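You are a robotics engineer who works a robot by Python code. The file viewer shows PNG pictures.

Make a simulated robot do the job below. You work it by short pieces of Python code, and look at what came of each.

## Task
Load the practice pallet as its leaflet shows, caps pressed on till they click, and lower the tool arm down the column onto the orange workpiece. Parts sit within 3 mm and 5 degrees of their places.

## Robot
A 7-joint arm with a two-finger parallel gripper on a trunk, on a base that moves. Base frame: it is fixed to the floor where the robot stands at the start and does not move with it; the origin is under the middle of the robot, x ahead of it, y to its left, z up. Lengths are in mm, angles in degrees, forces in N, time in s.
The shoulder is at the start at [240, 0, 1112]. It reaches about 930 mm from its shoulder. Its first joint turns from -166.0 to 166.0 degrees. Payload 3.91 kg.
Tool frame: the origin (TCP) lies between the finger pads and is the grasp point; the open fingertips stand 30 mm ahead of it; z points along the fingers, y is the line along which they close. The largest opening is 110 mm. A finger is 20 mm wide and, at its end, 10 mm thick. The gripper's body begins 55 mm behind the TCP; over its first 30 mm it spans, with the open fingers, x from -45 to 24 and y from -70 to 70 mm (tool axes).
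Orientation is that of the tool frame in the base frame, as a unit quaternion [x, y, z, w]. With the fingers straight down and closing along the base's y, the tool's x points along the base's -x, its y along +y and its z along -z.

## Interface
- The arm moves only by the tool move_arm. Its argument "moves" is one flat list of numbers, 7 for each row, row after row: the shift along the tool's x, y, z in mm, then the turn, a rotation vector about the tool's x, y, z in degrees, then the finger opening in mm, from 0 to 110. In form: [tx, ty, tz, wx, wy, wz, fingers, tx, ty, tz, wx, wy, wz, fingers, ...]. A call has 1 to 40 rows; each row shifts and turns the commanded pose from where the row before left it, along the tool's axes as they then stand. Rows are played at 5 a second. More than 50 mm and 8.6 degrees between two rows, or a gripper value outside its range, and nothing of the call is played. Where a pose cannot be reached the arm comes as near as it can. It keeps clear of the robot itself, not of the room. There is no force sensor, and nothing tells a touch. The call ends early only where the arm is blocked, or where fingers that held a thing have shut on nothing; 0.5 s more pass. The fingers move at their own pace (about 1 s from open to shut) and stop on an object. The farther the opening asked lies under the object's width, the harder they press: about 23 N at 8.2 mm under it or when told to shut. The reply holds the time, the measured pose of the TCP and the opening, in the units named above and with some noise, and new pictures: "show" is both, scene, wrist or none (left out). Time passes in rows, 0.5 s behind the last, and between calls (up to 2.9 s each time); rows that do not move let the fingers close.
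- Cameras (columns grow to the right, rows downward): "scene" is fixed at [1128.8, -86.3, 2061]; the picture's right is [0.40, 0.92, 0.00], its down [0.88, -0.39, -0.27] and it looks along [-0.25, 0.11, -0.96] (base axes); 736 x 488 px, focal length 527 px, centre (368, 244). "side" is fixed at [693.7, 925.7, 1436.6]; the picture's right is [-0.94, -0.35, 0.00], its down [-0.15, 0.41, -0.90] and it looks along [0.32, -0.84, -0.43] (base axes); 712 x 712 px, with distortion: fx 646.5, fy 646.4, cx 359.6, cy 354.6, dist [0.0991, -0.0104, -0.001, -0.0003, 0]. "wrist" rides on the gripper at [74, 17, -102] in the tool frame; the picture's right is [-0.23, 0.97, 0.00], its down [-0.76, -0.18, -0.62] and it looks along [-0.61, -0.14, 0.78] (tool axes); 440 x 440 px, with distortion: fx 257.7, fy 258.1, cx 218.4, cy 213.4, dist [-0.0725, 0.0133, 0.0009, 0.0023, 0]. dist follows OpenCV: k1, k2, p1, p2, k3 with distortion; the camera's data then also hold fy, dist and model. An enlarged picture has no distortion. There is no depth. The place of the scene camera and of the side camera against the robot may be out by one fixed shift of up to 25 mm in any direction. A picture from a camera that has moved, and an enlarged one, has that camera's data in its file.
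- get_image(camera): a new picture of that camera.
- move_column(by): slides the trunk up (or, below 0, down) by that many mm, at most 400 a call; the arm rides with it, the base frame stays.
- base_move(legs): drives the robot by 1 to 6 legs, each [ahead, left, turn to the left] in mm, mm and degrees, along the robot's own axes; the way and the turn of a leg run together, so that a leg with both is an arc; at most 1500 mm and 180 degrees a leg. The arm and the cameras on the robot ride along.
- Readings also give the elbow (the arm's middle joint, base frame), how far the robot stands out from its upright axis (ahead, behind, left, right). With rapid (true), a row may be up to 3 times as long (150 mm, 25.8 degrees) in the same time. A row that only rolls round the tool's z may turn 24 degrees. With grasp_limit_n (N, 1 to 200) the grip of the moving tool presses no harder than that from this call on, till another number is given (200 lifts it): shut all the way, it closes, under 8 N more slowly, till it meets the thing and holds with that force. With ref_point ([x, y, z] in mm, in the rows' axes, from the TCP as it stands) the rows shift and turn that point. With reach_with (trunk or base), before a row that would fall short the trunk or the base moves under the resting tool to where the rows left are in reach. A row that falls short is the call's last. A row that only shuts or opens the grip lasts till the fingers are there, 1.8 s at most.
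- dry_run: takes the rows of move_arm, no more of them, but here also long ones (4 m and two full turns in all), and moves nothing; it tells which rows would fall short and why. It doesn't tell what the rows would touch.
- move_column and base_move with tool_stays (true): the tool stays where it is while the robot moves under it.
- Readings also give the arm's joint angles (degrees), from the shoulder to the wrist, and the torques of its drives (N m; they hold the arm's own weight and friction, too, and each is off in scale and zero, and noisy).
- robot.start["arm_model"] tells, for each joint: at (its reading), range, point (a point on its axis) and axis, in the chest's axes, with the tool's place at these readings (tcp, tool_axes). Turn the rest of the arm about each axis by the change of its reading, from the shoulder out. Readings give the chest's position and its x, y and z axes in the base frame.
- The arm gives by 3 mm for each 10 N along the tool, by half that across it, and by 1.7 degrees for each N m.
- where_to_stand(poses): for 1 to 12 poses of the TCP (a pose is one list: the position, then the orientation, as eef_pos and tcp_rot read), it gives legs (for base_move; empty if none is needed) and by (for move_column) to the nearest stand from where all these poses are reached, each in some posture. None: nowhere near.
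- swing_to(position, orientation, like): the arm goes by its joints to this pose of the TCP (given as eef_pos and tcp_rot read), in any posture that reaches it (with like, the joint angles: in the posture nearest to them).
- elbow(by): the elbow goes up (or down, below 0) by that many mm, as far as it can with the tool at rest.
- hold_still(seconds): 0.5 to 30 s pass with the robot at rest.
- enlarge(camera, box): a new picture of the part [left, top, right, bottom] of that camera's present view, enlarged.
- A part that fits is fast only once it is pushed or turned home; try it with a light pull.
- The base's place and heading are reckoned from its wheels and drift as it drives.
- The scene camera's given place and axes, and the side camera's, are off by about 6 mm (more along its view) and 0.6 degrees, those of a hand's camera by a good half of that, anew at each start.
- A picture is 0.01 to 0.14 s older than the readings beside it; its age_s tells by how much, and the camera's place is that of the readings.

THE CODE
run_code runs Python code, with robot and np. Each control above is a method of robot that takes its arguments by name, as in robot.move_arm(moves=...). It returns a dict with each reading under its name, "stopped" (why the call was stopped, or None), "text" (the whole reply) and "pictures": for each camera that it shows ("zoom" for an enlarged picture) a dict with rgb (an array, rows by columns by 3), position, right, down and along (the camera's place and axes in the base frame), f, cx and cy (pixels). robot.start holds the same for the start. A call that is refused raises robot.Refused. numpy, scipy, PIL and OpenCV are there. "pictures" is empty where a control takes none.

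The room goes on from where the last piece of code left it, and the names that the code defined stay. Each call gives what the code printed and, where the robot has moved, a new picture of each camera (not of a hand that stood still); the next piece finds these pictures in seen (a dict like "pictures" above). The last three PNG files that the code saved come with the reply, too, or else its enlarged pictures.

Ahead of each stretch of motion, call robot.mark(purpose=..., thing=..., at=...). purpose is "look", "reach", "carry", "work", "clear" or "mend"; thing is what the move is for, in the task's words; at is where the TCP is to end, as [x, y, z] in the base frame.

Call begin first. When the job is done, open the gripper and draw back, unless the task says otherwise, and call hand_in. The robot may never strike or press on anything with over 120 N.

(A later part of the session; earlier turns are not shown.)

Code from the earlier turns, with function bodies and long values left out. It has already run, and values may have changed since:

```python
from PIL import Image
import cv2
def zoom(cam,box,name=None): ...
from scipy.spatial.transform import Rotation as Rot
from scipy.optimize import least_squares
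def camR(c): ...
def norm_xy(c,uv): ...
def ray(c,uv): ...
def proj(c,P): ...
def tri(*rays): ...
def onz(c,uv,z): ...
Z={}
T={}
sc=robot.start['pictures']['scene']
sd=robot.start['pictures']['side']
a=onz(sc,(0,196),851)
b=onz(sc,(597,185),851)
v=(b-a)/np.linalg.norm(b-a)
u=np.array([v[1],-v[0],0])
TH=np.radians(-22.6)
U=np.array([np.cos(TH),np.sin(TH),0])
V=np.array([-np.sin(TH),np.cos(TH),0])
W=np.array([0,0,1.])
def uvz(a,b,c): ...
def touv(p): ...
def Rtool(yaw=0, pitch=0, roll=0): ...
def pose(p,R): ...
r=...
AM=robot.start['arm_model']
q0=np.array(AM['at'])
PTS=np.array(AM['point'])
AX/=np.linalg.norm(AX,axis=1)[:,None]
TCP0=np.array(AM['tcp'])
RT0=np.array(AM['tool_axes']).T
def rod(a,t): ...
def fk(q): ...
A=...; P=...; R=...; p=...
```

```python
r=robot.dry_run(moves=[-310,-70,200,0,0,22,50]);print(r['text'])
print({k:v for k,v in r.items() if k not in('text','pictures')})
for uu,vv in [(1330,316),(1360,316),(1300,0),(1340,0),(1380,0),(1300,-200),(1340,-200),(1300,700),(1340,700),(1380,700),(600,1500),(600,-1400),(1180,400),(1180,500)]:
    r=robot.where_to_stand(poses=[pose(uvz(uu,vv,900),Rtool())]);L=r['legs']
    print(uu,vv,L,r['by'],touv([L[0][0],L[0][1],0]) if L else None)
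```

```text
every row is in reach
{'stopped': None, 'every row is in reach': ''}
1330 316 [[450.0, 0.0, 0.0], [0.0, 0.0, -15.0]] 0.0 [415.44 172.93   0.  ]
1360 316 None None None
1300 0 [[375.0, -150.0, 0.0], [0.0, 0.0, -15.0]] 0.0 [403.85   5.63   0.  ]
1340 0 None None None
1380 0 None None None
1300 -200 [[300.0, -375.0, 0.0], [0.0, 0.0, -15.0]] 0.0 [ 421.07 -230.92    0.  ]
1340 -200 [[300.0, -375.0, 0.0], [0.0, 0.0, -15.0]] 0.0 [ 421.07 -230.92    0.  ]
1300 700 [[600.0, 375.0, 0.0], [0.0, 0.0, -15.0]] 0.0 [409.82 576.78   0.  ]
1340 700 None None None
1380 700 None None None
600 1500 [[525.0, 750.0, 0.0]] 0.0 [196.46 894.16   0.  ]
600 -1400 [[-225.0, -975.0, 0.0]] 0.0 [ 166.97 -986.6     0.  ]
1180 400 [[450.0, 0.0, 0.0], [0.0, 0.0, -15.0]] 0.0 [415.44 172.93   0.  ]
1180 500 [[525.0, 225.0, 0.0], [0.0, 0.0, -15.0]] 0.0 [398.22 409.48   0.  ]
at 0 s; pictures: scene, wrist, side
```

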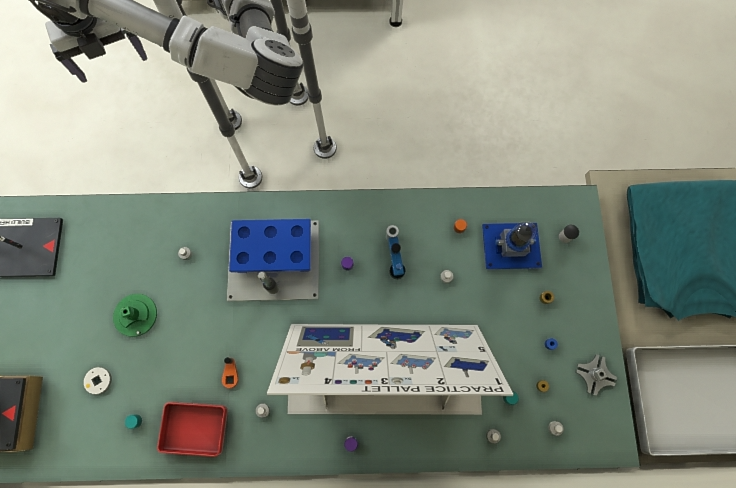

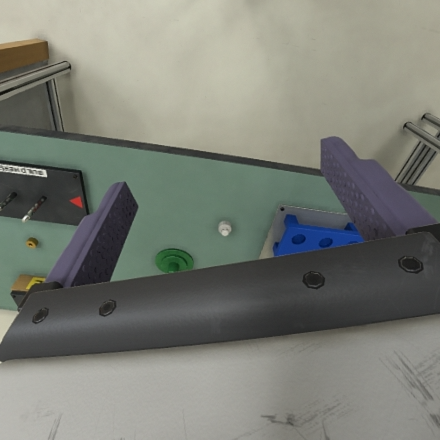

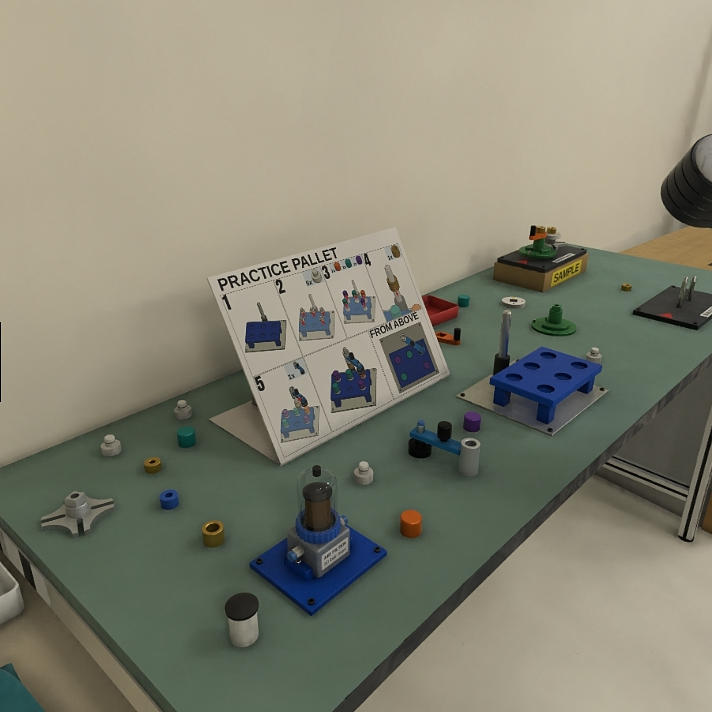

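```python
def zoom_at(cam,P,w,name=None,base=None):
    c=base if base is not None else (sc if cam=='scene' else sd)
    x,y=proj(c,P)[0]
    h=w*488/736 if cam=='scene' else w
    return zoom(cam,[int(round(x-w/2)),int(round(y-h/2)),int(round(x-w/2))+int(w),int(round(y-h/2))+int(round(h))],name)
def circ(c,r,n=72,ax=None):
    t=np.linspace(0,2*np.pi,n,endpoint=False)
    return np.array(c,float)+r*np.c_[np.cos(t),np.sin(t),0*t]
def draw(z,curves,name,scale=1,col=(255,0,0),crop=None):
    im=z['rgb'].copy()
    if scale!=1: im=cv2.resize(im,None,fx=scale,fy=scale,interpolation=cv2.INTER_CUBIC)
    for C in curves:
        for x,y in proj(z,C):
            x=(x+0.5)*scale-0.5;y=(y+0.5)*scale-0.5
            if 0<=x<im.shape[1] and 0<=y<im.shape[0]: cv2.circle(im,(int(round(x*16)),int(round(y*16))),14,col,-1,cv2.LINE_AA,4)
    if crop: im=im[crop[1]*scale:crop[3]*scale,crop[0]*scale:crop[2]*scale]
    if name: Image.fromarray(im).save(name)
    return im
Z['pb']=zoom_at('side',T['pegB top']-[0,0,14],50,'a.png')
Z['or']=zoom_at('side',T['orange top']-[0,0,12],50,'b.png')
Z['ho']=zoom_at('side',T['hole near L'],50,'c.png')
for k,t in [('pb','pegB top'),('or','orange top'),('ho','hole near L')]:
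    z=Z[k];d=(T[t]-z['position'])@z['along'];print(k,z['f'],d/z['f'],proj(z,T[t]),proj(z,T[t]-[0,0,10]))
```

```text
pb 9223.9 0.10320119117428589 [[351.83 240.89]] [[351.57 320.8 ]]
or 9253.1 0.09242274453059976 [[354.44 261.8 ]] [[350.76 347.25]]
ho 9267.8 0.11890334964655828 [[357.97 360.63]] [[347.59 434.25]]
at 0 s; pictures: a.png, b.png, c.png
```

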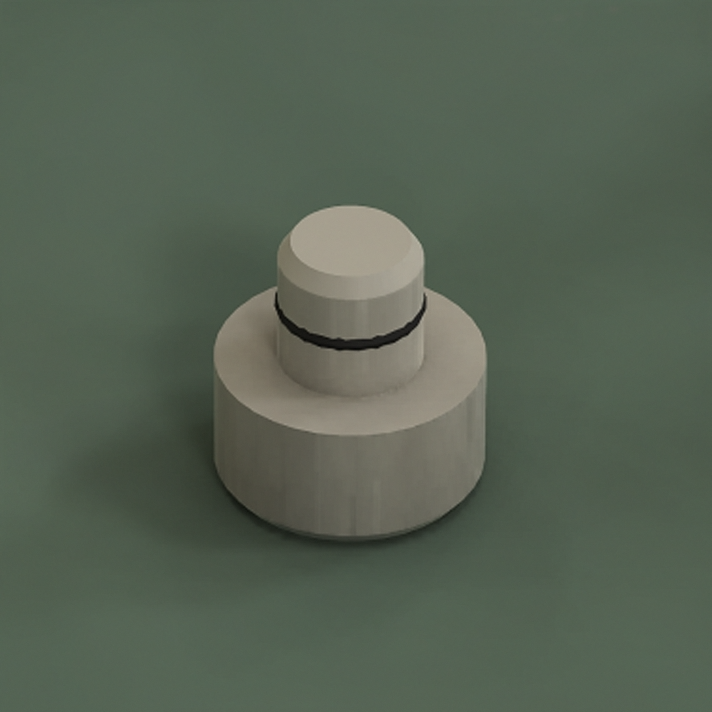

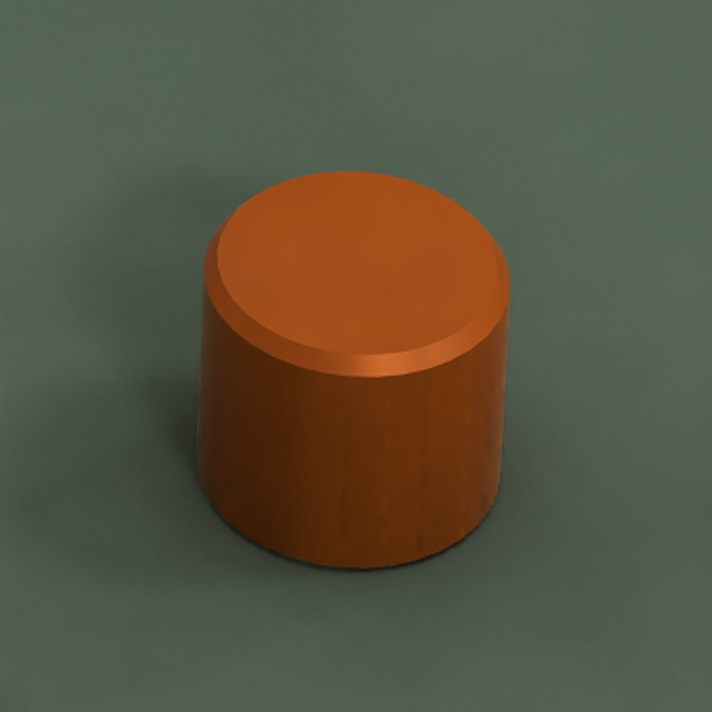

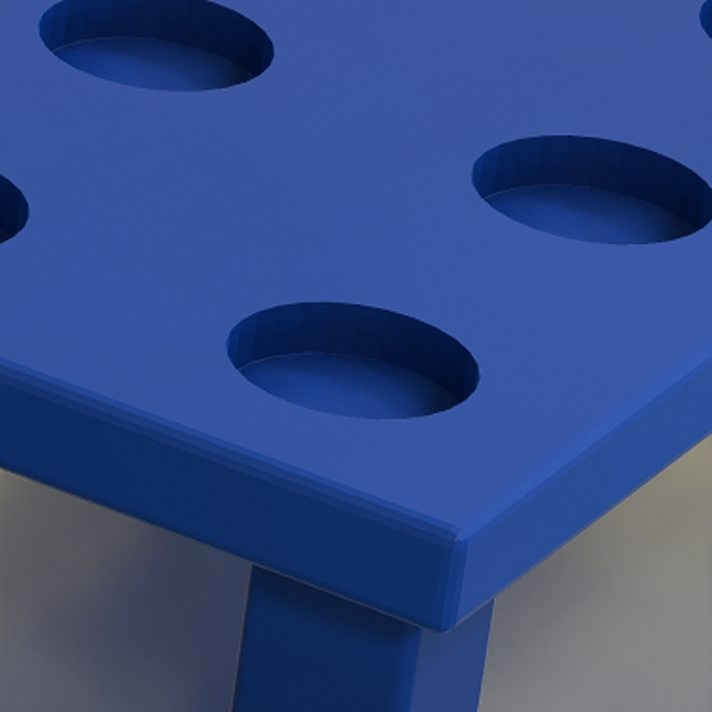

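```python
Z['w0a']=zoom('wrist',[205,170,365,330],'a.png')
z=Z['w0a'];print({a:b for a,b in z.items() if a!='rgb'})
for k in ['pegA top','hole near R','hole near M']: print(k,proj(z,T[k]))
Z['g0']=zoom('scene',[45,15,165,95],'b.png')
p0=np.array(robot.start['eef_pos']);R0=Rot.from_quat(robot.start['tcp_rot']).as_matrix()
for s in (1,-1):
    for x in (10,-10): print(s,x,proj(Z['g0'],p0+R0@[x,55*s,30]))
r=robot.get_image(camera='wrist');print(r.keys(),r['text'])
```

```text
{'position': array([ 283.4, -264.7, 1285.4]), 'right': array([ 0.23,  0.97, -0.  ]), 'down': array([ 0.76, -0.18,  0.62]), 'along': array([ 0.61, -0.14, -0.78]), 'f': 687.0, 'cx': 36.5, 'cy': 118.8, 'age_s': 0.038}
pegA top [[ 38.4  185.44]]
hole near R [[232.32 202.06]]
hole near M [[305.71 211.1 ]]
1 10 [[612.88 208.93]]
1 -10 [[631.26 257.63]]
-1 10 [[285.34 327.71]]
-1 -10 [[302.37 377.53]]
dict_keys(['stopped', 'text', 'taken', 'pictures']) taken
at 0 s; pictures: a.png, b.png
```

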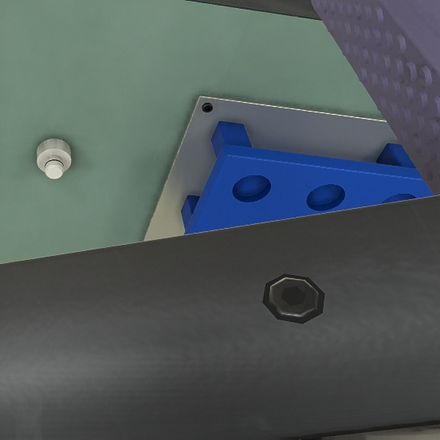

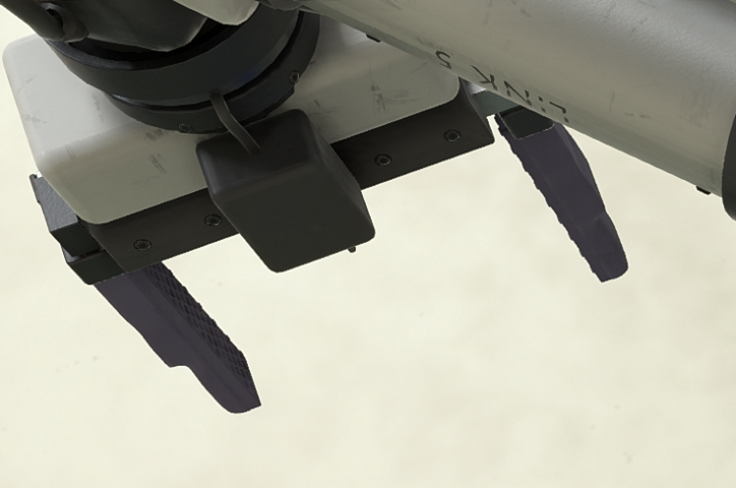

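```python
def res(S):
    e=[]
    for k,uv in [('pegA top',(54,171)),('hole near R',(252,188.5)),('hole near M',(326,197.5))]:
        e+=list((proj(Z['w0a'],T[k]+S)[0]-uv)*0.8/4/1.7)
    e+=list((proj(Z['g0'],p0+R0@[-10,-55,30]-S)[0]-[261,405])*0.32/3)
    return e
sol=least_squares(res,np.zeros(3));S=sol.x;print(S,sol.fun,np.sqrt(np.diag(np.linalg.inv(sol.jac.T@sol.jac))))
from scipy.spatial.transform import Slerp
class St: pass
st=St();st.p=np.array([357.8,-282.3,1184.5]);st.R=np.array([[-1,0,0],[0,1,0],[0,0,-1.]]);st.g=110.;st.last=robot.start
def make_path(wps,step=42,astep=7.5,blend=40,end=12,start=20,p=None,R=None,g=None):
    # wps: list of (p,R,g[,blend]); returns list of (p,R,g) rows on a rounded path
    P=[st.p if p is None else p]+[np.array(w[0],float) for w in wps];Rs=[st.R if R is None else R]+[w[1] for w in wps];G=[st.g if g is None else g]+[w[2] for w in wps]
    B=[0]+[w[3] if len(w)>3 else blend for w in wps]
    n=len(P);sl=Slerp(np.arange(n),Rot.from_matrix(np.array(Rs)))
    L=[max(np.linalg.norm(P[i+1]-P[i]),1e-6) for i in range(n-1)]
    ts=np.linspace(0,n-1,400*(n-1)+1);X=np.array([np.interp(ts,np.arange(n),[q[k] for q in P]) for k in range(3)]).T
    for i in range(1,n-1):
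        a=min(B[i]/L[i-1],0.5 if i>1 else 0.8);b=min(B[i]/L[i],0.5 if i<n-2 else 0.8)
        if a<=0: continue
        A_=P[i]+(P[i-1]-P[i])*a;B_=P[i]+(P[i+1]-P[i])*b
        m=(ts>=i-a)&(ts<=i+b);s=np.interp(ts[m],[i-a,i,i+b],[0,.5,1])[:,None]
        X[m]=(1-s)**2*A_+2*s*(1-s)*P[i]+s**2*B_
    RR=sl(ts);d=np.linalg.norm(np.diff(X,axis=0),axis=1);an=np.degrees((RR[:-1].inv()*RR[1:]).magnitude())
    d=np.maximum(d,an/astep*step);s=np.r_[0,np.cumsum(d)];sm=(s[1:]+s[:-1])/2
    vv=np.minimum(step,np.minimum(np.sqrt(min(start,step)**2*.3+24*sm),np.sqrt(min(end,step)**2*.3+end*1.4*(s[-1]-sm))))
    c=np.r_[0,np.cumsum(d/vv)];N=max(1,int(np.ceil(c[-1])))
    tt=np.interp(np.linspace(0,c[-1],N+1)[1:],c,ts);tt[-1]=n-1
    return [(np.array([np.interp(t,ts,X[:,k]) for k in range(3)]),sl(t).as_matrix(),float(np.interp(t,np.arange(n),G))) for t in tt]
def rows_of(path):
    p,R=st.p,st.R;rows=[]
    for q,Q,g in path:
        rows+=[float(x) for x in R.T@(q-p)]+[float(x) for x in Rot.from_matrix(R.T@Q).as_rotvec(degrees=True)]+[float(g)];p,R=q,Q
    return rows
def report(r):
    st.last=r
    e=np.array(r['eef_pos'])-st.p;a=(Rot.from_quat(r['tcp_rot'])*Rot.from_matrix(st.R).inv()).as_rotvec(degrees=True)
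    print('t',r['time'],'stopped',r['stopped'],'tcp uv',touv(r['eef_pos']),'err',touv(e),touv(a),'open',r['opening'])
    print('  q',r['joint angles'],'elbow',touv(r['elbow']),'chest',touv(r['chest position']),'tq',r['joint torques'])
def play(path,check=True,**kw):
    for i in range(0,len(path),40):
        part=path[i:i+40];rows=rows_of(part)
        if check:
            d=robot.dry_run(moves=rows)
            if 'every row is in reach' not in d['text']: raise Exception('dry run: '+d['text'])
        r=robot.move_arm(moves=rows,**kw)
        st.p,st.R,st.g=part[-1];report(r)
        if r['stopped']: print(r['text']);raise Exception('stopped')
    return r
def mark(pur,thing,at): robot.mark(purpose=pur,thing=thing,at=[float(x) for x in at])
pa=T['pegA top']+S
path=make_path([(pa+[0,0,150],Rtool(),50),(pa+[0,0,30+35],Rtool(),50)],blend=70)
print(np.array(rows_of(path)).reshape(-1,7));print(robot.dry_run(moves=rows_of(path))['text'])
```

```text
[-7.8  14.58 -3.66] [-0.04  0.2  -0.25  0.03 -0.28  0.06 -0.23  0.18] [3.13 2.35 3.38]
[[-14.36  -2.66   7.57   0.     0.     1.07 107.16]
 [-24.45  -4.06  12.84   0.     0.     1.82 102.33]
 [-34.02  -4.55  17.78   0.     0.     2.52  95.65]
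 [-36.31  -3.24  18.89   0.     0.     2.67  88.55]
 [-36.42  -1.54  18.89   0.     0.     2.67  81.45]
 [-36.45   0.16  18.89   0.     0.     2.67  74.35]
 [-36.4    1.86  18.89   0.     0.     2.67  67.25]
 [-36.08   3.54  19.24   0.     0.     2.69  60.11]
 [-30.16   4.4   26.58   0.     0.     2.96  52.26]
 [-15.89   3.16  30.27   0.     0.     0.85  50.  ]
 [ -5.06   1.08  25.92   0.     0.     0.    50.  ]
 [ -0.49   0.1   18.45   0.     0.     0.    50.  ]
 [  0.     0.    10.44   0.     0.     0.    50.  ]]
every row is in reach
at 0 s; pictures: scene, wrist, side
```

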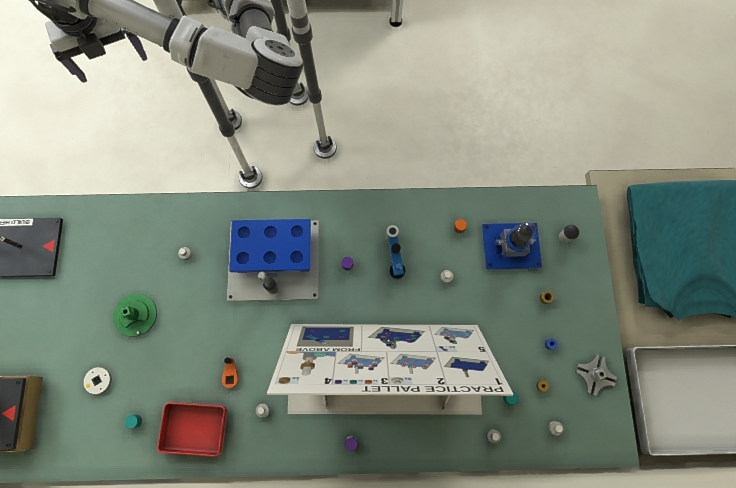

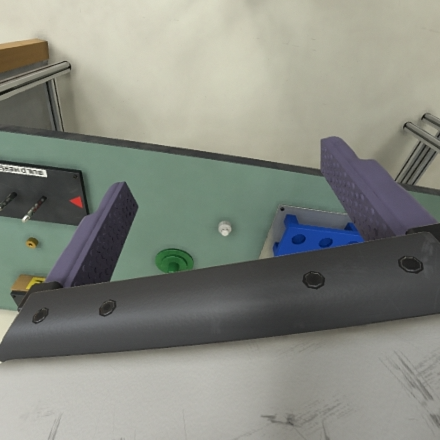

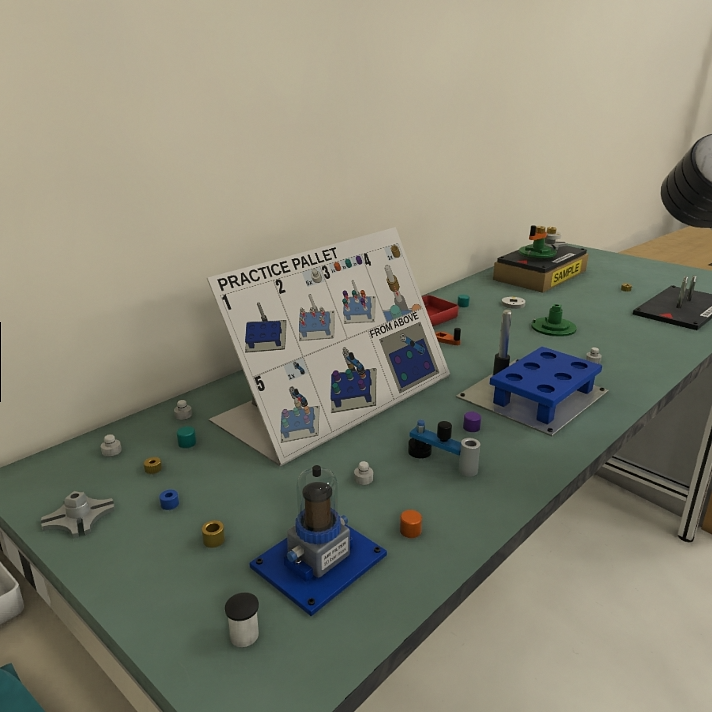

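```python
ZS={}
for k in T:
    if k.startswith(('leaf','plate')): continue
    ZS[k]=(zoom_at('scene',T[k],60),zoom_at('side',T[k],60))
mark('reach','peg (workpiece)',pa+[0,0,19])
r=play(path)
Z['hA_w']=zoom('wrist',[0,0,440,440],'a.png')
Z['hA_s']=zoom_at('side',st.p-S+[0,0,100],260,'b.png')
Z['hA_c']=zoom_at('scene',st.p-S+[0,60,100],300,'c.png')
```

```text
t 3.1 stopped None tcp uv [741.43 -58.79 938.7 ] err [ 1.34 -0.27 -1.15] [0.   0.   0.23] open 48.6
  q [-8.5, 93.9, 89.2, 94.4, 86.1, 90.6, 116.5] elbow [ 547.04  247.64 1137.  ] chest [ 129.51   53.69 1112.7 ] tq [-0.48, 17.62, -9.22, -0.82, 0.13, -0.06, -0.02]
Traceback (most recent call last):
  File "code14", line 8, in <module>
    Z['hA_s']=zoom_at('side',st.p-S+[0,0,100],260,'b.png')
              ~~~~~~~^^^^^^^^^^^^^^^^^^^^^^^^^^^^^^^^^^^^^
  File "code11", line 5, in zoom_at
    return zoom(cam,[int(round(x-w/2)),int(round(y-h/2)),int(round(x-w/2))+int(w),int(round(y-h/2))+int(round(h))],name)
  File "code2", line 2, in zoom
    r=robot.enlarge(camera=cam,box=box)
Refused: 740 is not a number from 0 to 712
at 3 s; pictures: scene, wrist, side, a.png
```

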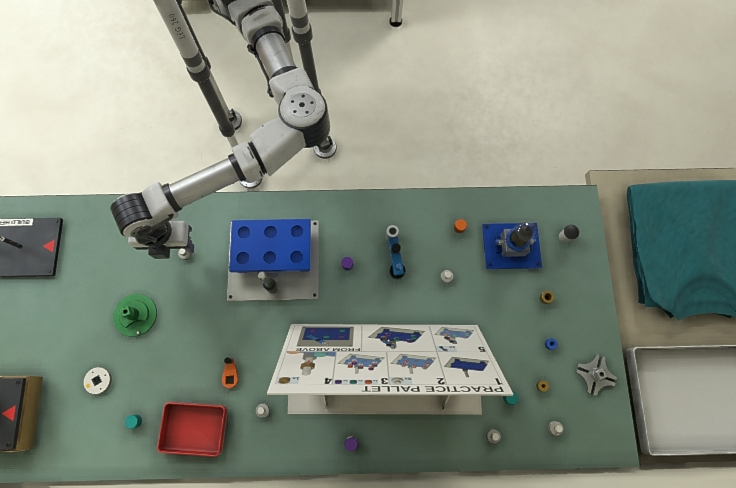

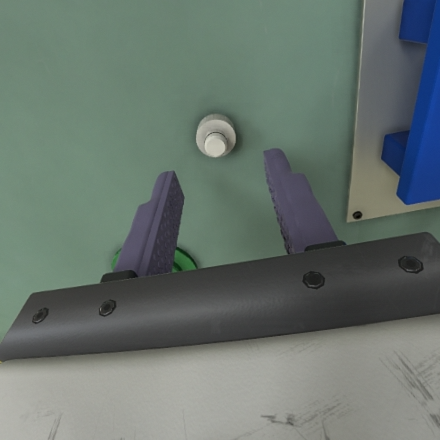

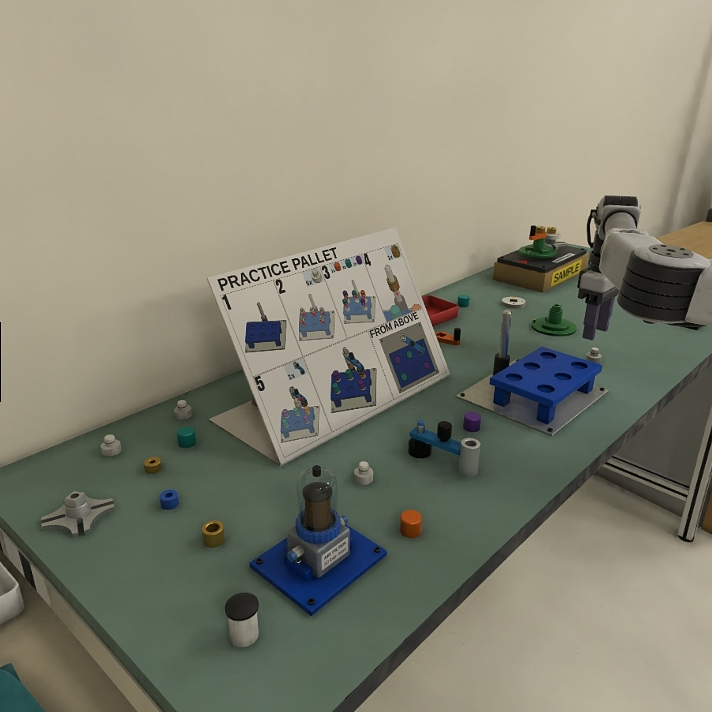

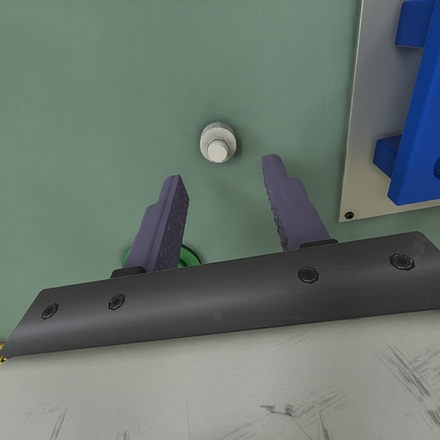

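```python
SZ={'scene':(736,488),'side':(712,712),'wrist':(440,440)}
def zoom_px(cam,x,y,w,name=None):
    Wd,Ht=SZ[cam];w=int(w);h=int(round(w*Ht/Wd))
    l=int(np.clip(round(x-w/2),0,Wd-w));t=int(np.clip(round(y-h/2),0,Ht-h))
    z=zoom(cam,[l,t,l+w,t+h],name);z['cam']=cam;return z
def zoom_at(cam,P,w,name=None):
    c={'scene':sc,'side':sd}[cam] if cam!='wrist' else robot.get_image(camera='wrist')['pictures']['wrist']
    x,y=proj(c,P)[0];return zoom_px(cam,x,y,w,name)
Z['hA_s']=zoom_at('side',st.p-S+[0,0,0],100,'a.png')
Z['hA_c']=zoom_at('scene',st.p-S+[0,0,100],140,'b.png')
Z['hA_w']=zoom_px('wrist',222,170,150,'c.png')
print(st.last['text'])
print({a:b for a,b in Z['hA_w'].items() if a!='rgb'}); print(st.p, st.p+st.R@[74,17,-102])
```

```text
time: 3.1
eef_pos: [661.9, -339.2, 938.7]
tcp_rot: [0.194, 0.981, 0.0, 0.0]
opening: 48.6
joint angles: [-8.5, 93.9, 89.2, 94.4, 86.1, 90.6, 116.5]
joint torques: [-0.48, 17.62, -9.22, -0.82, 0.13, -0.06, -0.02]
elbow: [600.2, 18.4, 1137.0]
joints allow a turn about the tool's z of: [50.0, -300.0]
trunk travel left (down, up): [-627.0, 55.0]
robot x, y, heading: [3.1, -1.1, 0.1]
stands out: [708.0, 340.0, 340.0, 399.0]
chest position: [140.2, -0.2, 1112.7]
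chest axes: [[1.0, 0.0, 0.0], [0.0, 1.0, 0.0], [0.0, 0.0, 1.0]]
{'position': array([ 598.9, -294.1, 1039.8]), 'right': array([0.58, 0.81, 0.  ]), 'down': array([ 0.64, -0.46,  0.62]), 'along': array([ 0.51, -0.36, -0.78]), 'f': 739.6, 'cx': 210.1, 'cy': 348.0, 'age_s': 0.045, 'cam': 'wrist'}
[ 660.77 -338.44  939.85] [ 598.98 -294.31 1041.85]
at 3 s; pictures: a.png, b.png, c.png
```

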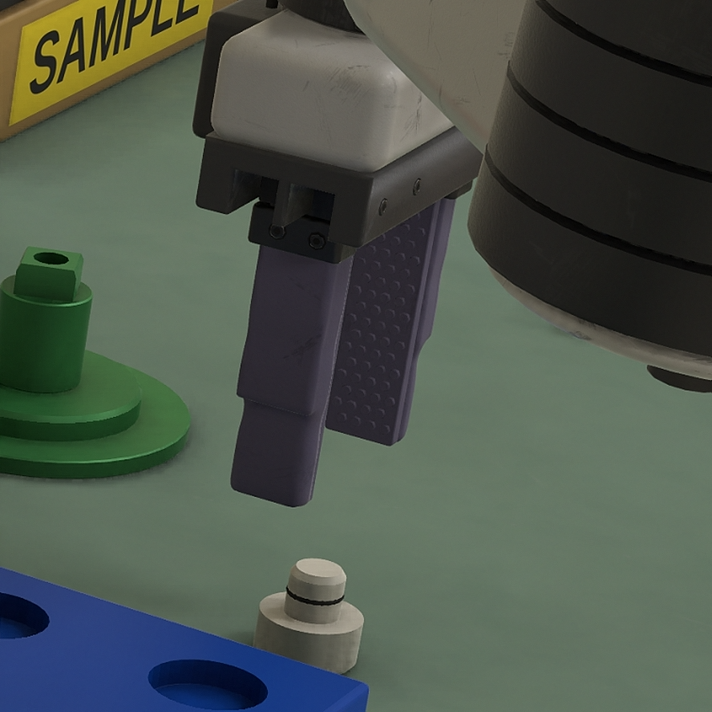

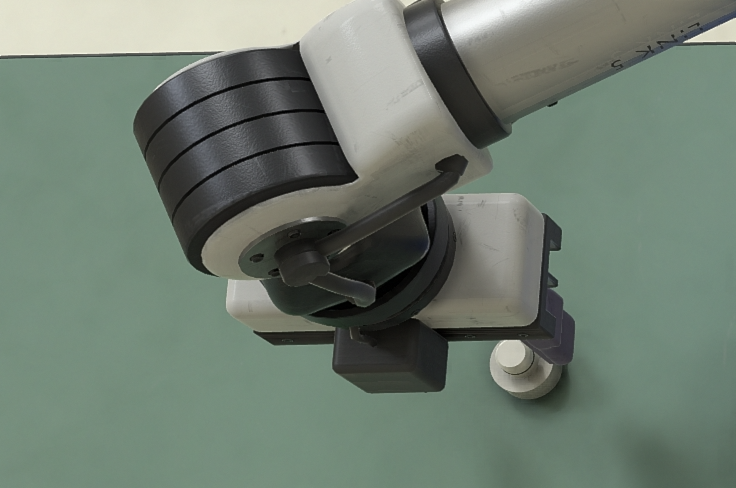

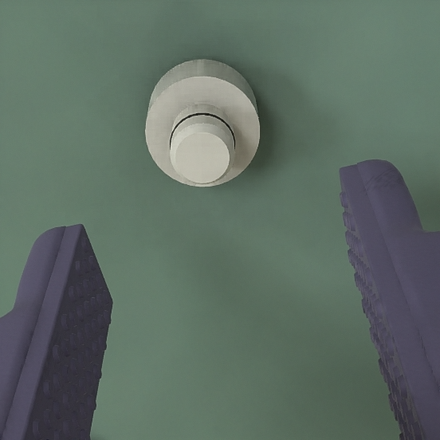

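```python
from scipy import ndimage as ndi
MOD={'peg':dict(prof=[(0,6),(-1.5,7.5),(-14,7.5),(-14.001,14),(-27,14),(-28,13)],circ=[(0,6),(-14,14),(-27,14)],lines=[(-14,-27,14)]),
     'cap':dict(prof=[(0,12.8),(-1.2,14),(-24,14)],circ=[(0,12.8),(-1.2,14),(-23.6,14)],lines=[(-1.2,-23.6,14)]),
     'hole':dict(prof=None,circ=[(0,14.9)],lines=[])}
CAMT=np.array([74,17,-102.])
_c=robot.start['pictures']['wrist']
RCT=camR(_c)@Rot.from_quat([0,1,0,0]).as_matrix()   # rows: camera axes in the tool frame
def toolpose(z):
    R=camR(z).T@RCT; return z['position']-R@CAMT,R
def model_pts(m,P,z,Rm=np.eye(3),n=90):
    M=MOD[m];C=(np.array(z['position'])-P)@Rm;pts=[];tan=[]
    t=np.linspace(0,2*np.pi,n,endpoint=False)
    for dz,r in M['circ']:
        pts.append(np.c_[r*np.cos(t),r*np.sin(t),dz+0*t]);tan.append(np.c_[-np.sin(t),np.cos(t),0*t])
    for a,b,r in M['lines']:
        D=np.hypot(C[0],C[1])
        if D<=r*1.5: continue
        for s in (1,-1):
            an=np.arctan2(C[1],C[0])+s*np.arccos(r/D);zz=np.linspace(a,b,12)[1:-1]
            pts.append(np.c_[r*np.cos(an)+0*zz,r*np.sin(an)+0*zz,zz]);tan.append(np.tile([0,0,1.],(10,1)))
    pts=np.vstack(pts);tan=np.vstack(tan)
    ok=np.ones(len(pts),bool)
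    if M['prof']:
        pr=np.array(M['prof'])[::-1];d=C-pts;d/=np.linalg.norm(d,axis=1)[:,None]
        for s in np.r_[0.3,0.6,1:60:1.]:
            q=pts+s*d;ok&=~(np.hypot(q[:,0],q[:,1])<np.interp(q[:,2],pr[:,0],pr[:,1],left=-1,right=-1)-0.03)
    return pts[ok]@Rm.T,tan[ok]@Rm.T
def finger_hidden(X,z,hand,mg=1.5):
    tp,tR,g=hand;C=np.array(z['position']);h=np.zeros(len(X),bool);d=C-X;L=np.linalg.norm(d,axis=1)[:,None];d/=L
    for s in np.arange(0,min(L.min()-30,220),1.5):
        q=(X+s*d-tp)@tR;ay=np.abs(q[:,1])
        h|=(np.abs(q[:,0])<10+mg)&(ay>g/2-mg)&(ay<g/2+np.where(q[:,2]>8,10,16)+mg)&(q[:,2]<30+mg)&(q[:,2]>-60)
        h|=(q[:,0]>-45)&(q[:,0]<24)&(ay<70)&(q[:,2]<-50)&(q[:,2]>-250)
    return h
def edges(m,P,z,rng_mm,Rm=np.eye(3),hand=None,mask=None):
    X,Tn=model_pts(m,P,z,Rm)
    if hand is not None:
        k=~finger_hidden(X+P,z,hand);X=X[k];Tn=Tn[k]
    if len(X)==0: return X,np.zeros((0,2)),np.zeros((0,2)),1
    a=proj(z,X+P);b=proj(z,X+P+0.1*Tn)-a;nn=np.c_[-b[:,1],b[:,0]];nn/=np.linalg.norm(nn,axis=1)[:,None]
    mmpx=((P-z['position'])@z['along'])/z['f'];R=max(rng_mm/mmpx,2.5)
    if 'sm' not in z: z['sm']=ndi.gaussian_filter(np.sqrt(z['rgb'].astype(float)*255),(1,1,0))
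    s=np.arange(-R-1,R+1.01,0.25);Q=a[:,None]+s[None,:,None]*nn[:,None]
    I=np.stack([ndi.map_coordinates(z['sm'][...,c],[Q[...,1],Q[...,0]],order=1,mode='nearest') for c in range(3)],-1)
    G=np.linalg.norm(I[:,8:]-I[:,:-8],axis=2);s=s[4:-4]
    Gw=G*np.exp(-0.5*(s/R/0.9)**2);j=Gw.argmax(1)
    H,Wd=z['rgb'].shape[:2]
    ok=(G[np.arange(len(j)),j]>5)&(j>0)&(j<len(s)-1)&(a[:,0]>4)&(a[:,0]<Wd-4)&(a[:,1]>4)&(a[:,1]<H-4)
    if mask is not None: ok&=mask(a,X)
    return X[ok],(a+s[j][:,None]*nn)[ok],nn[ok],mmpx
def fit(m,P,zs,fixz=False,rngs=(2,1.2,0.7,0.45,0.45),hand=None,tilt=False,mask=None,quiet=False):
    P=np.array(P,float);w=np.zeros(3)
    for rg in rngs:
        Rm=Rot.from_rotvec(w).as_matrix()
        E=[edges(m,P,z,rg,Rm,hand,mask) for z in zs]
        def f(x):
            Rx=Rot.from_rotvec([x[3]/20,x[4]/20,0]).as_matrix()
            return np.concatenate([((proj(z,X@Rx.T+P+x[:3])-e)*n).sum(1)*k for z,(X,e,n,k) in zip(zs,E) if len(X)]+[x[:2]*.02,[x[2]*(100 if fixz else .02)],x[3:]*(0.1 if tilt else 100)])
        so=least_squares(f,np.zeros(5),loss='cauchy',f_scale=max(rg/4,0.1))
        P=P+so.x[:3];w=w+[so.x[3]/20,so.x[4]/20,0]
    if not quiet: print(' fit',m,'uv',touv(P),'n',[len(e[0]) for e in E],'med %.2f'%np.median(np.abs(so.fun)),('tilt',touv(np.degrees(w))) if tilt else '')
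    return P
def show(z,items,name,**k): return draw(z,[model_pts(m,P,z,n=40)[0]+P for m,P in items],name,**k)
F={}
for k,m in [('pegA top','peg'),('pegB top','peg'),('pegC top','peg'),('pegD top','peg'),('orange top','cap'),('purple1 top','cap'),('teal1 top','cap'),('teal2 top','cap')]+[(k,'hole') for k in T if k.startswith('hole')]:
    print(k,touv(T[k]),end='');F[k]=fit(m,T[k],ZS[k],rngs=(1.2,.8,.5,.5))
for k,m in [('pegE top','peg'),('purple2 top','cap')]:
    print(k,touv(T[k]),end='');F[k]=fit(m,T[k],ZS[k][:1],fixz=True,rngs=(1.2,.8,.5,.5))
z=Z['hA_w'];P=fit('peg',onz(z,(202,158),875),[z]);tp,tR=toolpose(z);print('tool',touv(tp),'peg in tool',(P-tp)@tR)
show(z,[('peg',P)],'a.png',scale=2)
for uv in [(81,224),(112,301),(339,168)]: print((onz(z,uv,tp[2]-30)-tp)@tR)
def fingers(tp,tR,g):
    out=[]
    for s in (1,-1):
        for y in (g/2,g/2+10):
            out.append(tp+np.array([[x,s*y,30] for x in np.linspace(-10,10,9)]+[[x,s*y,zz] for x in (-10,10) for zz in np.linspace(0,30,7)])@tR.T)
    return out
draw(Z['hA_s'],fingers(tp-S,tR,49),'b.png');draw(z,fingers(tp,tR,49),'c.png',scale=2);
```

```text
pegA top [752.9  -68.99 878.52] fit peg uv [753.01 -68.62 878.66] n [107, 195] med 0.08 
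pegB top [819.66 541.87 879.76] fit peg uv [819.43 542.34 880.19] n [218, 213] med 0.11 
pegC top [1170.57  621.32  879.75] fit peg uv [1170.73  621.13  880.74] n [241, 178] med 0.13 
pegD top [1157.41  756.69  879.85] fit peg uv [1157.48  757.08  880.59] n [219, 115] med 0.11 
orange top [699.83 579.93 874.69] fit cap uv [698.75 581.07 875.84] n [237, 220] med 0.06 
purple1 top [784.45 312.13 875.53] fit cap uv [784.7  311.9  875.64] n [245, 214] med 0.11 
teal1 top [1093.41  664.57  875.35] fit cap uv [1093.01  665.38  876.61] n [157, 216] med 0.12 
teal2 top [1126.19 -151.73  873.9 ] fit cap uv [1126.81 -151.78  873.68] n [105, 208] med 0.11 
hole far R [778.09  78.24 907.42] fit hole uv [777.94  77.84 907.28] n [89, 58] med 0.18 
hole far M [777.97 138.7  907.5 ] fit hole uv [777.96 138.57 907.51] n [84, 72] med 0.16 
hole far L [777.89 199.3  907.81] fit hole uv [777.91 199.09 907.7 ] n [86, 75] med 0.13 
hole near R [717.67  78.24 907.58] fit hole uv [717.51  77.72 907.34] n [83, 51] med 0.17 
hole near M [717.52 138.55 907.78] fit hole uv [717.56 138.44 907.53] n [73, 70] med 0.15 
hole near L [717.22 199.11 907.82] fit hole uv [717.55 198.95 907.77] n [80, 74] med 0.12 
pegE top [1107.97  124.51  879.3 ] fit peg uv [1108.23  124.5   879.3 ] n [228] med 0.15 
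purple2 top [1179.73  315.96  875.  ] fit cap uv [1179.84  316.13  875.  ] n [238] med 0.06 
 fit peg uv [735.16 -59.17 879.64] n [230] med 0.06 
tool [739.72 -58.01 937.59] peg in tool [ 4.42 -1.31 57.96]
[  8.35 -25.09  29.95]
[-11.08 -24.79  29.91]
[ 8.61 26.99 30.09]
at 3 s; pictures: a.png, b.png, c.png
```

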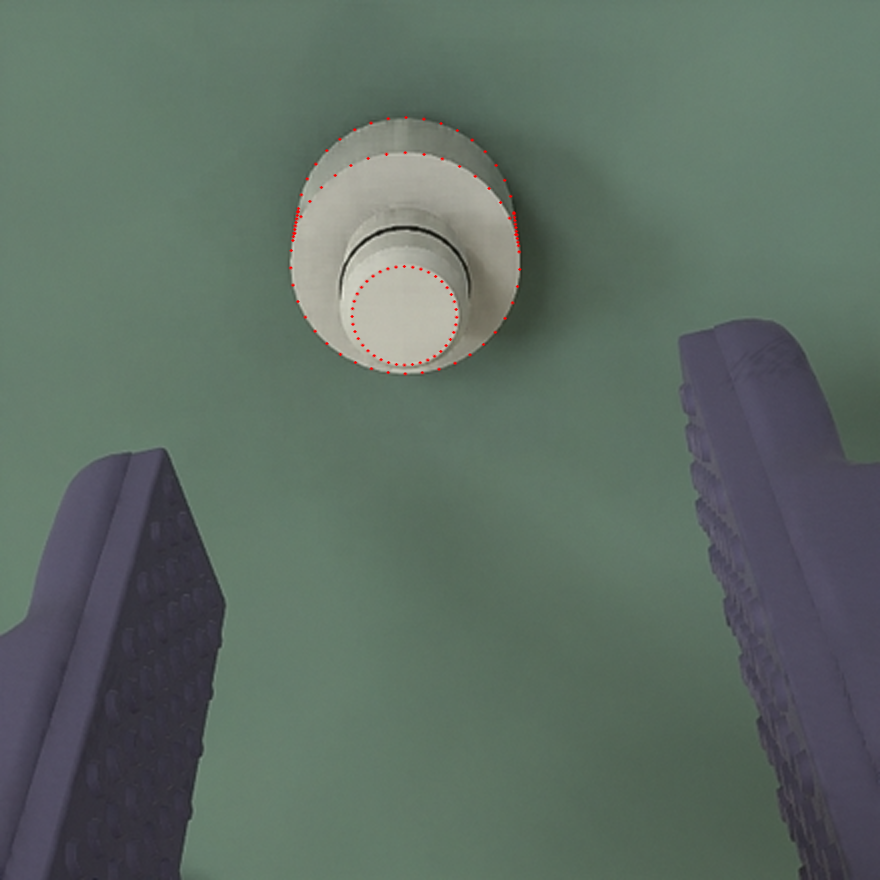

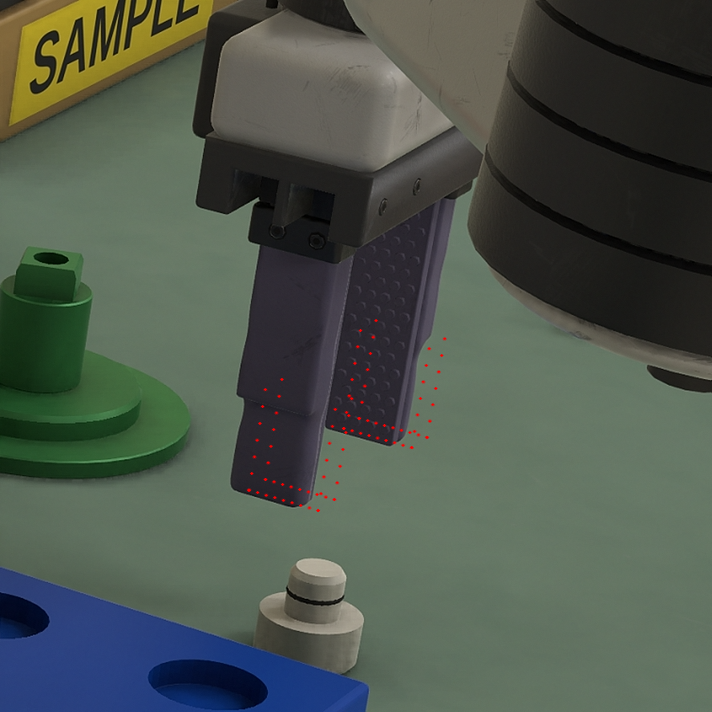

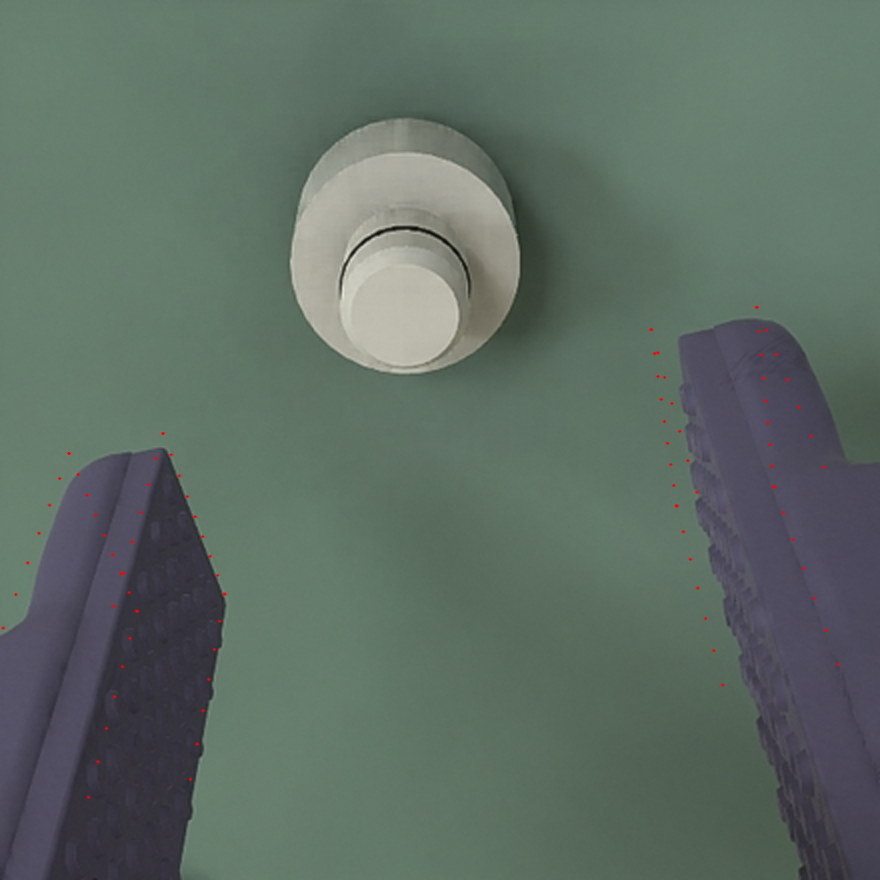

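```python
PA0=P.copy();tp0=tp.copy()
tgt=st.p+st.R@[4.5,-2.5,42.5]
r=play(make_path([(tgt+[0,0,22],st.R,40),(tgt,st.R,32)],blend=10,end=8))
z=zoom_px('wrist',222,185,130);Z['gA_w']=z
P=fit('peg',PA0,[z],hand=(*toolpose(z),32),rngs=(3,2,1.2,.7,.45));tp,tR=toolpose(z);print('tool',touv(tp),touv(tp-st.p),'peg in tool',(P-tp)@tR)
show(z,[('peg',P)],'a.png',scale=2)
Z['gA_s']=zoom_at('side',F['pegA top'],60,'b.png')
```

```text
t 4.5 stopped None tcp uv [734.56 -60.24 896.4 ] err [-1.03  0.78 -0.95] [0.   0.   0.23] open 31.1
  q [-8.6, 90.9, 92.6, 95.6, 89.4, 87.4, 115.5] elbow [ 547.9   249.73 1119.9 ] chest [ 129.51   53.69 1112.7 ] tq [0.07, 17.77, -9.59, -0.26, -0.06, 0.05, 0.0]
 fit peg uv [735.83 -60.21 880.47] n [187] med 0.09 
tool [735.36 -60.51 895.14] [-0.23  0.51 -2.22] peg in tool [-0.5   0.31 14.66]
at 5 s; pictures: scene, wrist, side, a.png, b.png
```

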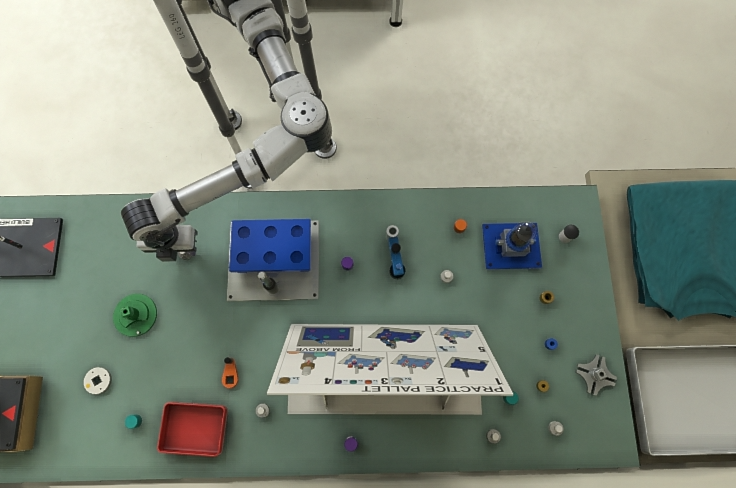

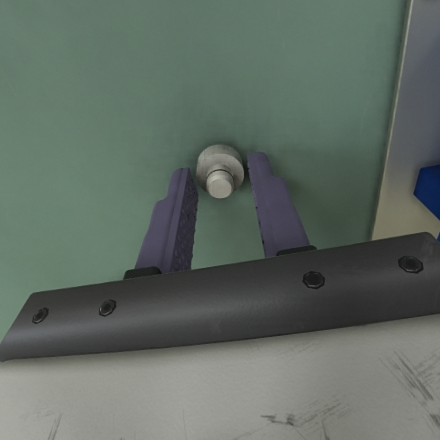

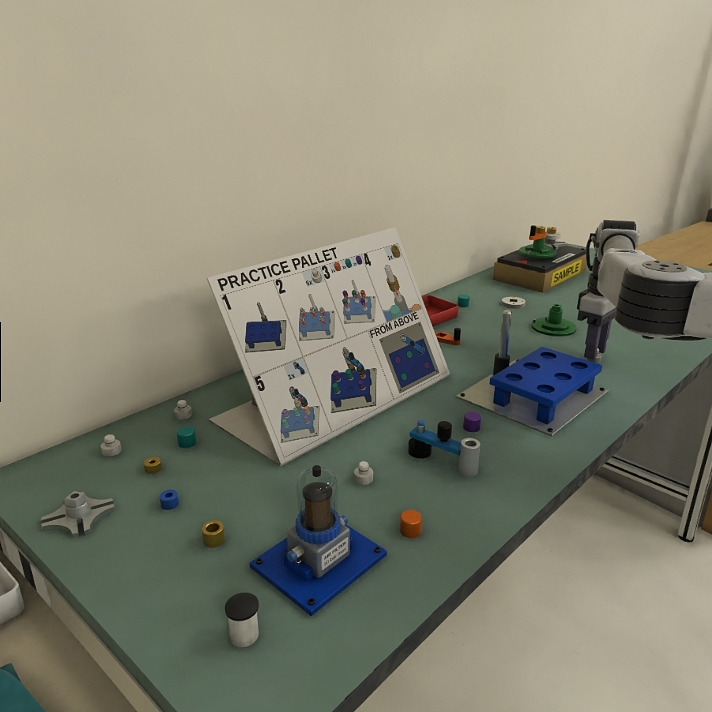

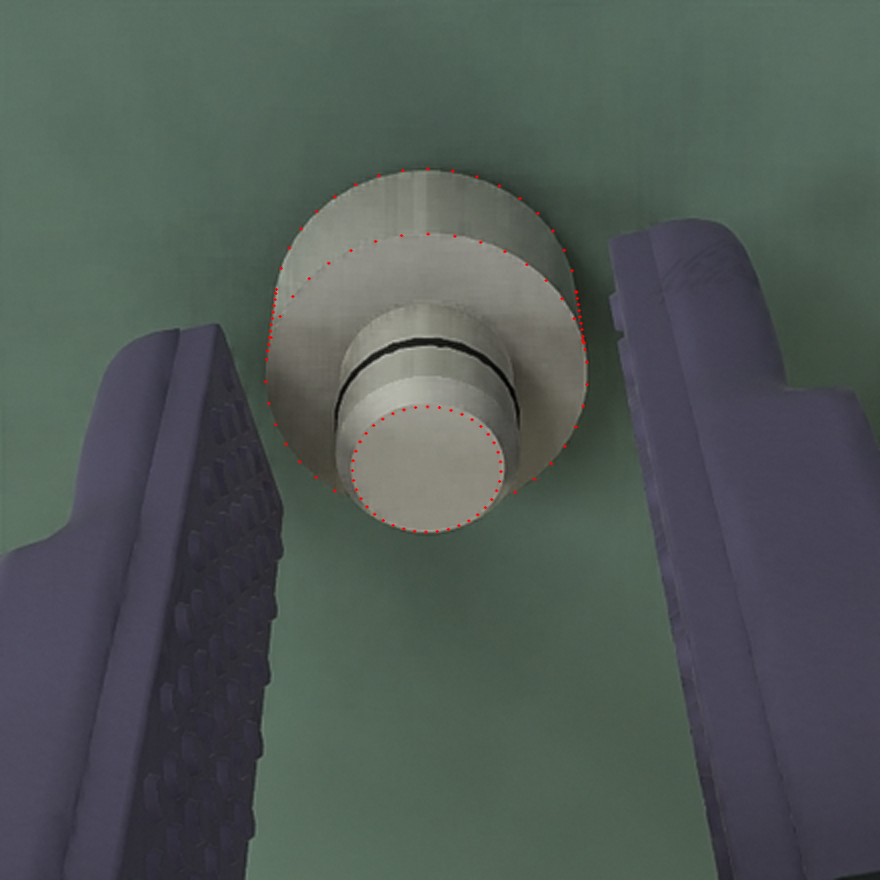

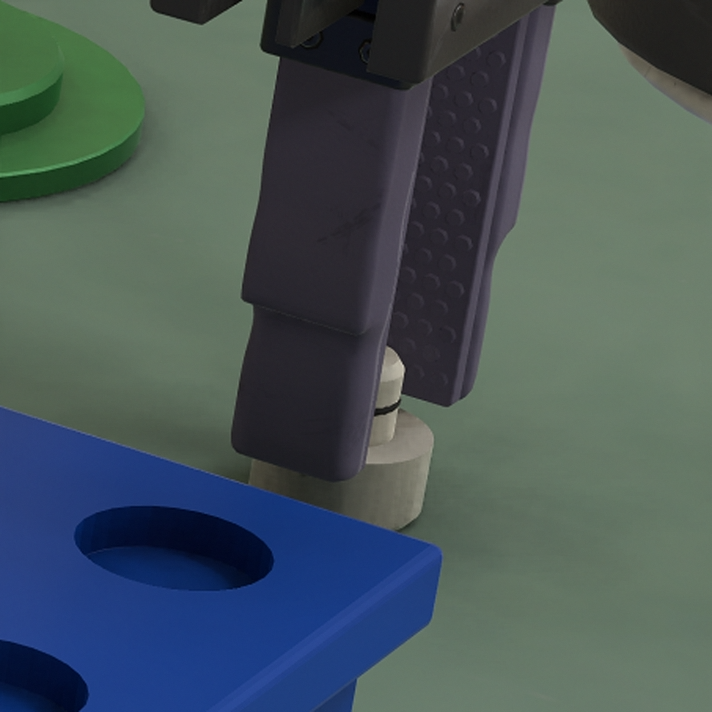

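```python
def onv(c,uv,vv):
    o,d=ray(c,uv); return o+d*(vv-o@V)/(d@V)
pv=touv(F['pegA top'])
for dv in(-17.5,-16,-14.5): print(touv(onv(Z['gA_s'],(448,406),pv[1]+dv))-pv)
for uv in [(109,162),(305,119)]:
    for zz in (26,28,30): print((onz(z,uv,tp[2]-zz)-tp)@tR)
for k in ['hA_w','gA_w']:
    a,b=toolpose(Z[k]);print(touv(a),touv((Rot.from_matrix(b)*Rot.from_matrix(st.R).inv()).as_rotvec(degrees=True)))
for i in range(3):
    c=robot.get_image(camera='wrist')['pictures']['wrist'];print(c['position'],c['along']*100)
```

```text
[ -9.89 -17.5  -12.86]
[-10.46 -16.   -12.16]
[-11.03 -14.5  -11.45]
[ 10.28 -14.96  26.03]
[  9.28 -15.45  28.03]
[  8.29 -15.95  30.03]
[10.58 18.11 26.01]
[ 9.59 18.12 28.01]
[ 8.6  18.14 30.01]
[739.72 -58.01 937.59] [0.15 0.13 0.07]
[735.36 -60.51 895.14] [-0.03  0.13  0.12]
[ 594.  -294.5  997.3] [ 50.54 -36.34 -78.26]
[ 594.  -294.5  997.3] [ 50.54 -36.34 -78.26]
[ 594.  -294.5  997.3] [ 50.54 -36.34 -78.26]
at 5 s; pictures: none, as the robot has not moved
```

```python
DC=np.array([0,-1.4,2.5])
def fixw(z):
    z['tp'],z['tR']=toolpose(z);z['position']=z['position']+z['tR']@DC;return z
def wcam(): return fixw(robot.get_image(camera='wrist')['pictures']['wrist'])
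def wz(P,w,name=None,c=None):
    c=c or wcam();x,y=proj(c,P)[0];return fixw(zoom_px('wrist',x,y,w,name))
st.p=st.p+[0,0,-2.2]+uvz(-.3,.5,0)
S=uvz(-17.3,7.3,-1.2)
def grip(g,**kw):
    r=robot.move_arm(moves=[0,0,0,0,0,0,float(g)],**kw);st.g=g;report(r);return r
grip(0)
z=wz(st.p-[0,0,30],110);P=fit('peg',F['pegA top']+S,[z],hand=(z['tp'],z['tR'],15),tilt=True);HELD=(P-z['tp'])@z['tR'];print('held',HELD)
H=F['hole far R']+S
hov=H+[0,0,28+14]-st.R@HELD
mark('carry','peg (workpiece)',hov-[0,0,21])
p1=st.p.copy();p1[2]=hov[2]+12
r=play(make_path([(p1,st.R,0),(hov,st.R,0)],blend=55))
z=wz(st.p-[0,0,30],110);P=fit('peg',z['tp']+z['tR']@HELD,[z],hand=(z['tp'],z['tR'],15),tilt=True);print('held',(P-z['tp'])@z['tR'])
show(z,[('peg',P),('hole',H)],'a.png',scale=2)
zoom_at('side',H-S+[0,0,15],70,'b.png');
```

```text
t 5.2 stopped None tcp uv [734.65 -60.2  896.7 ] err [-0.64  0.32  1.55] [0.   0.   0.23] open 13.8
  q [-8.6, 90.9, 92.6, 95.6, 89.3, 87.4, 115.5] elbow [ 547.9   249.73 1119.9 ] chest [ 129.51   53.69 1112.7 ] tq [-0.31, 17.08, -8.88, -0.68, 0.04, 0.01, -0.02]
 fit peg uv [734.8  -60.29 879.61] n [110] med 0.02 ('tilt', array([ 0.27, -1.64,  0.  ]))
held [ 0.63  0.21 15.74]
t 7.2 stopped None tcp uv [761.34  84.36 964.9 ] err [ 0.08 -0.56  1.08] [-0.13  0.09  0.23] open 13.8
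  q [-23.6, 95.6, 87.0, 93.8, 84.2, 92.7, 132.0] elbow [ 496.41  325.03 1149.1 ] chest [ 129.51   53.69 1112.7 ] tq [0.68, 18.95, -9.08, -0.83, 0.1, 0.06, -0.01]
 fit peg uv [761.96  82.92 948.62] n [111] med 0.02 ('tilt', array([ 0.37, -1.45,  0.  ]))
held [ 0.5   0.19 15.93]
at 7 s; pictures: scene, wrist, side, a.png, b.png
```

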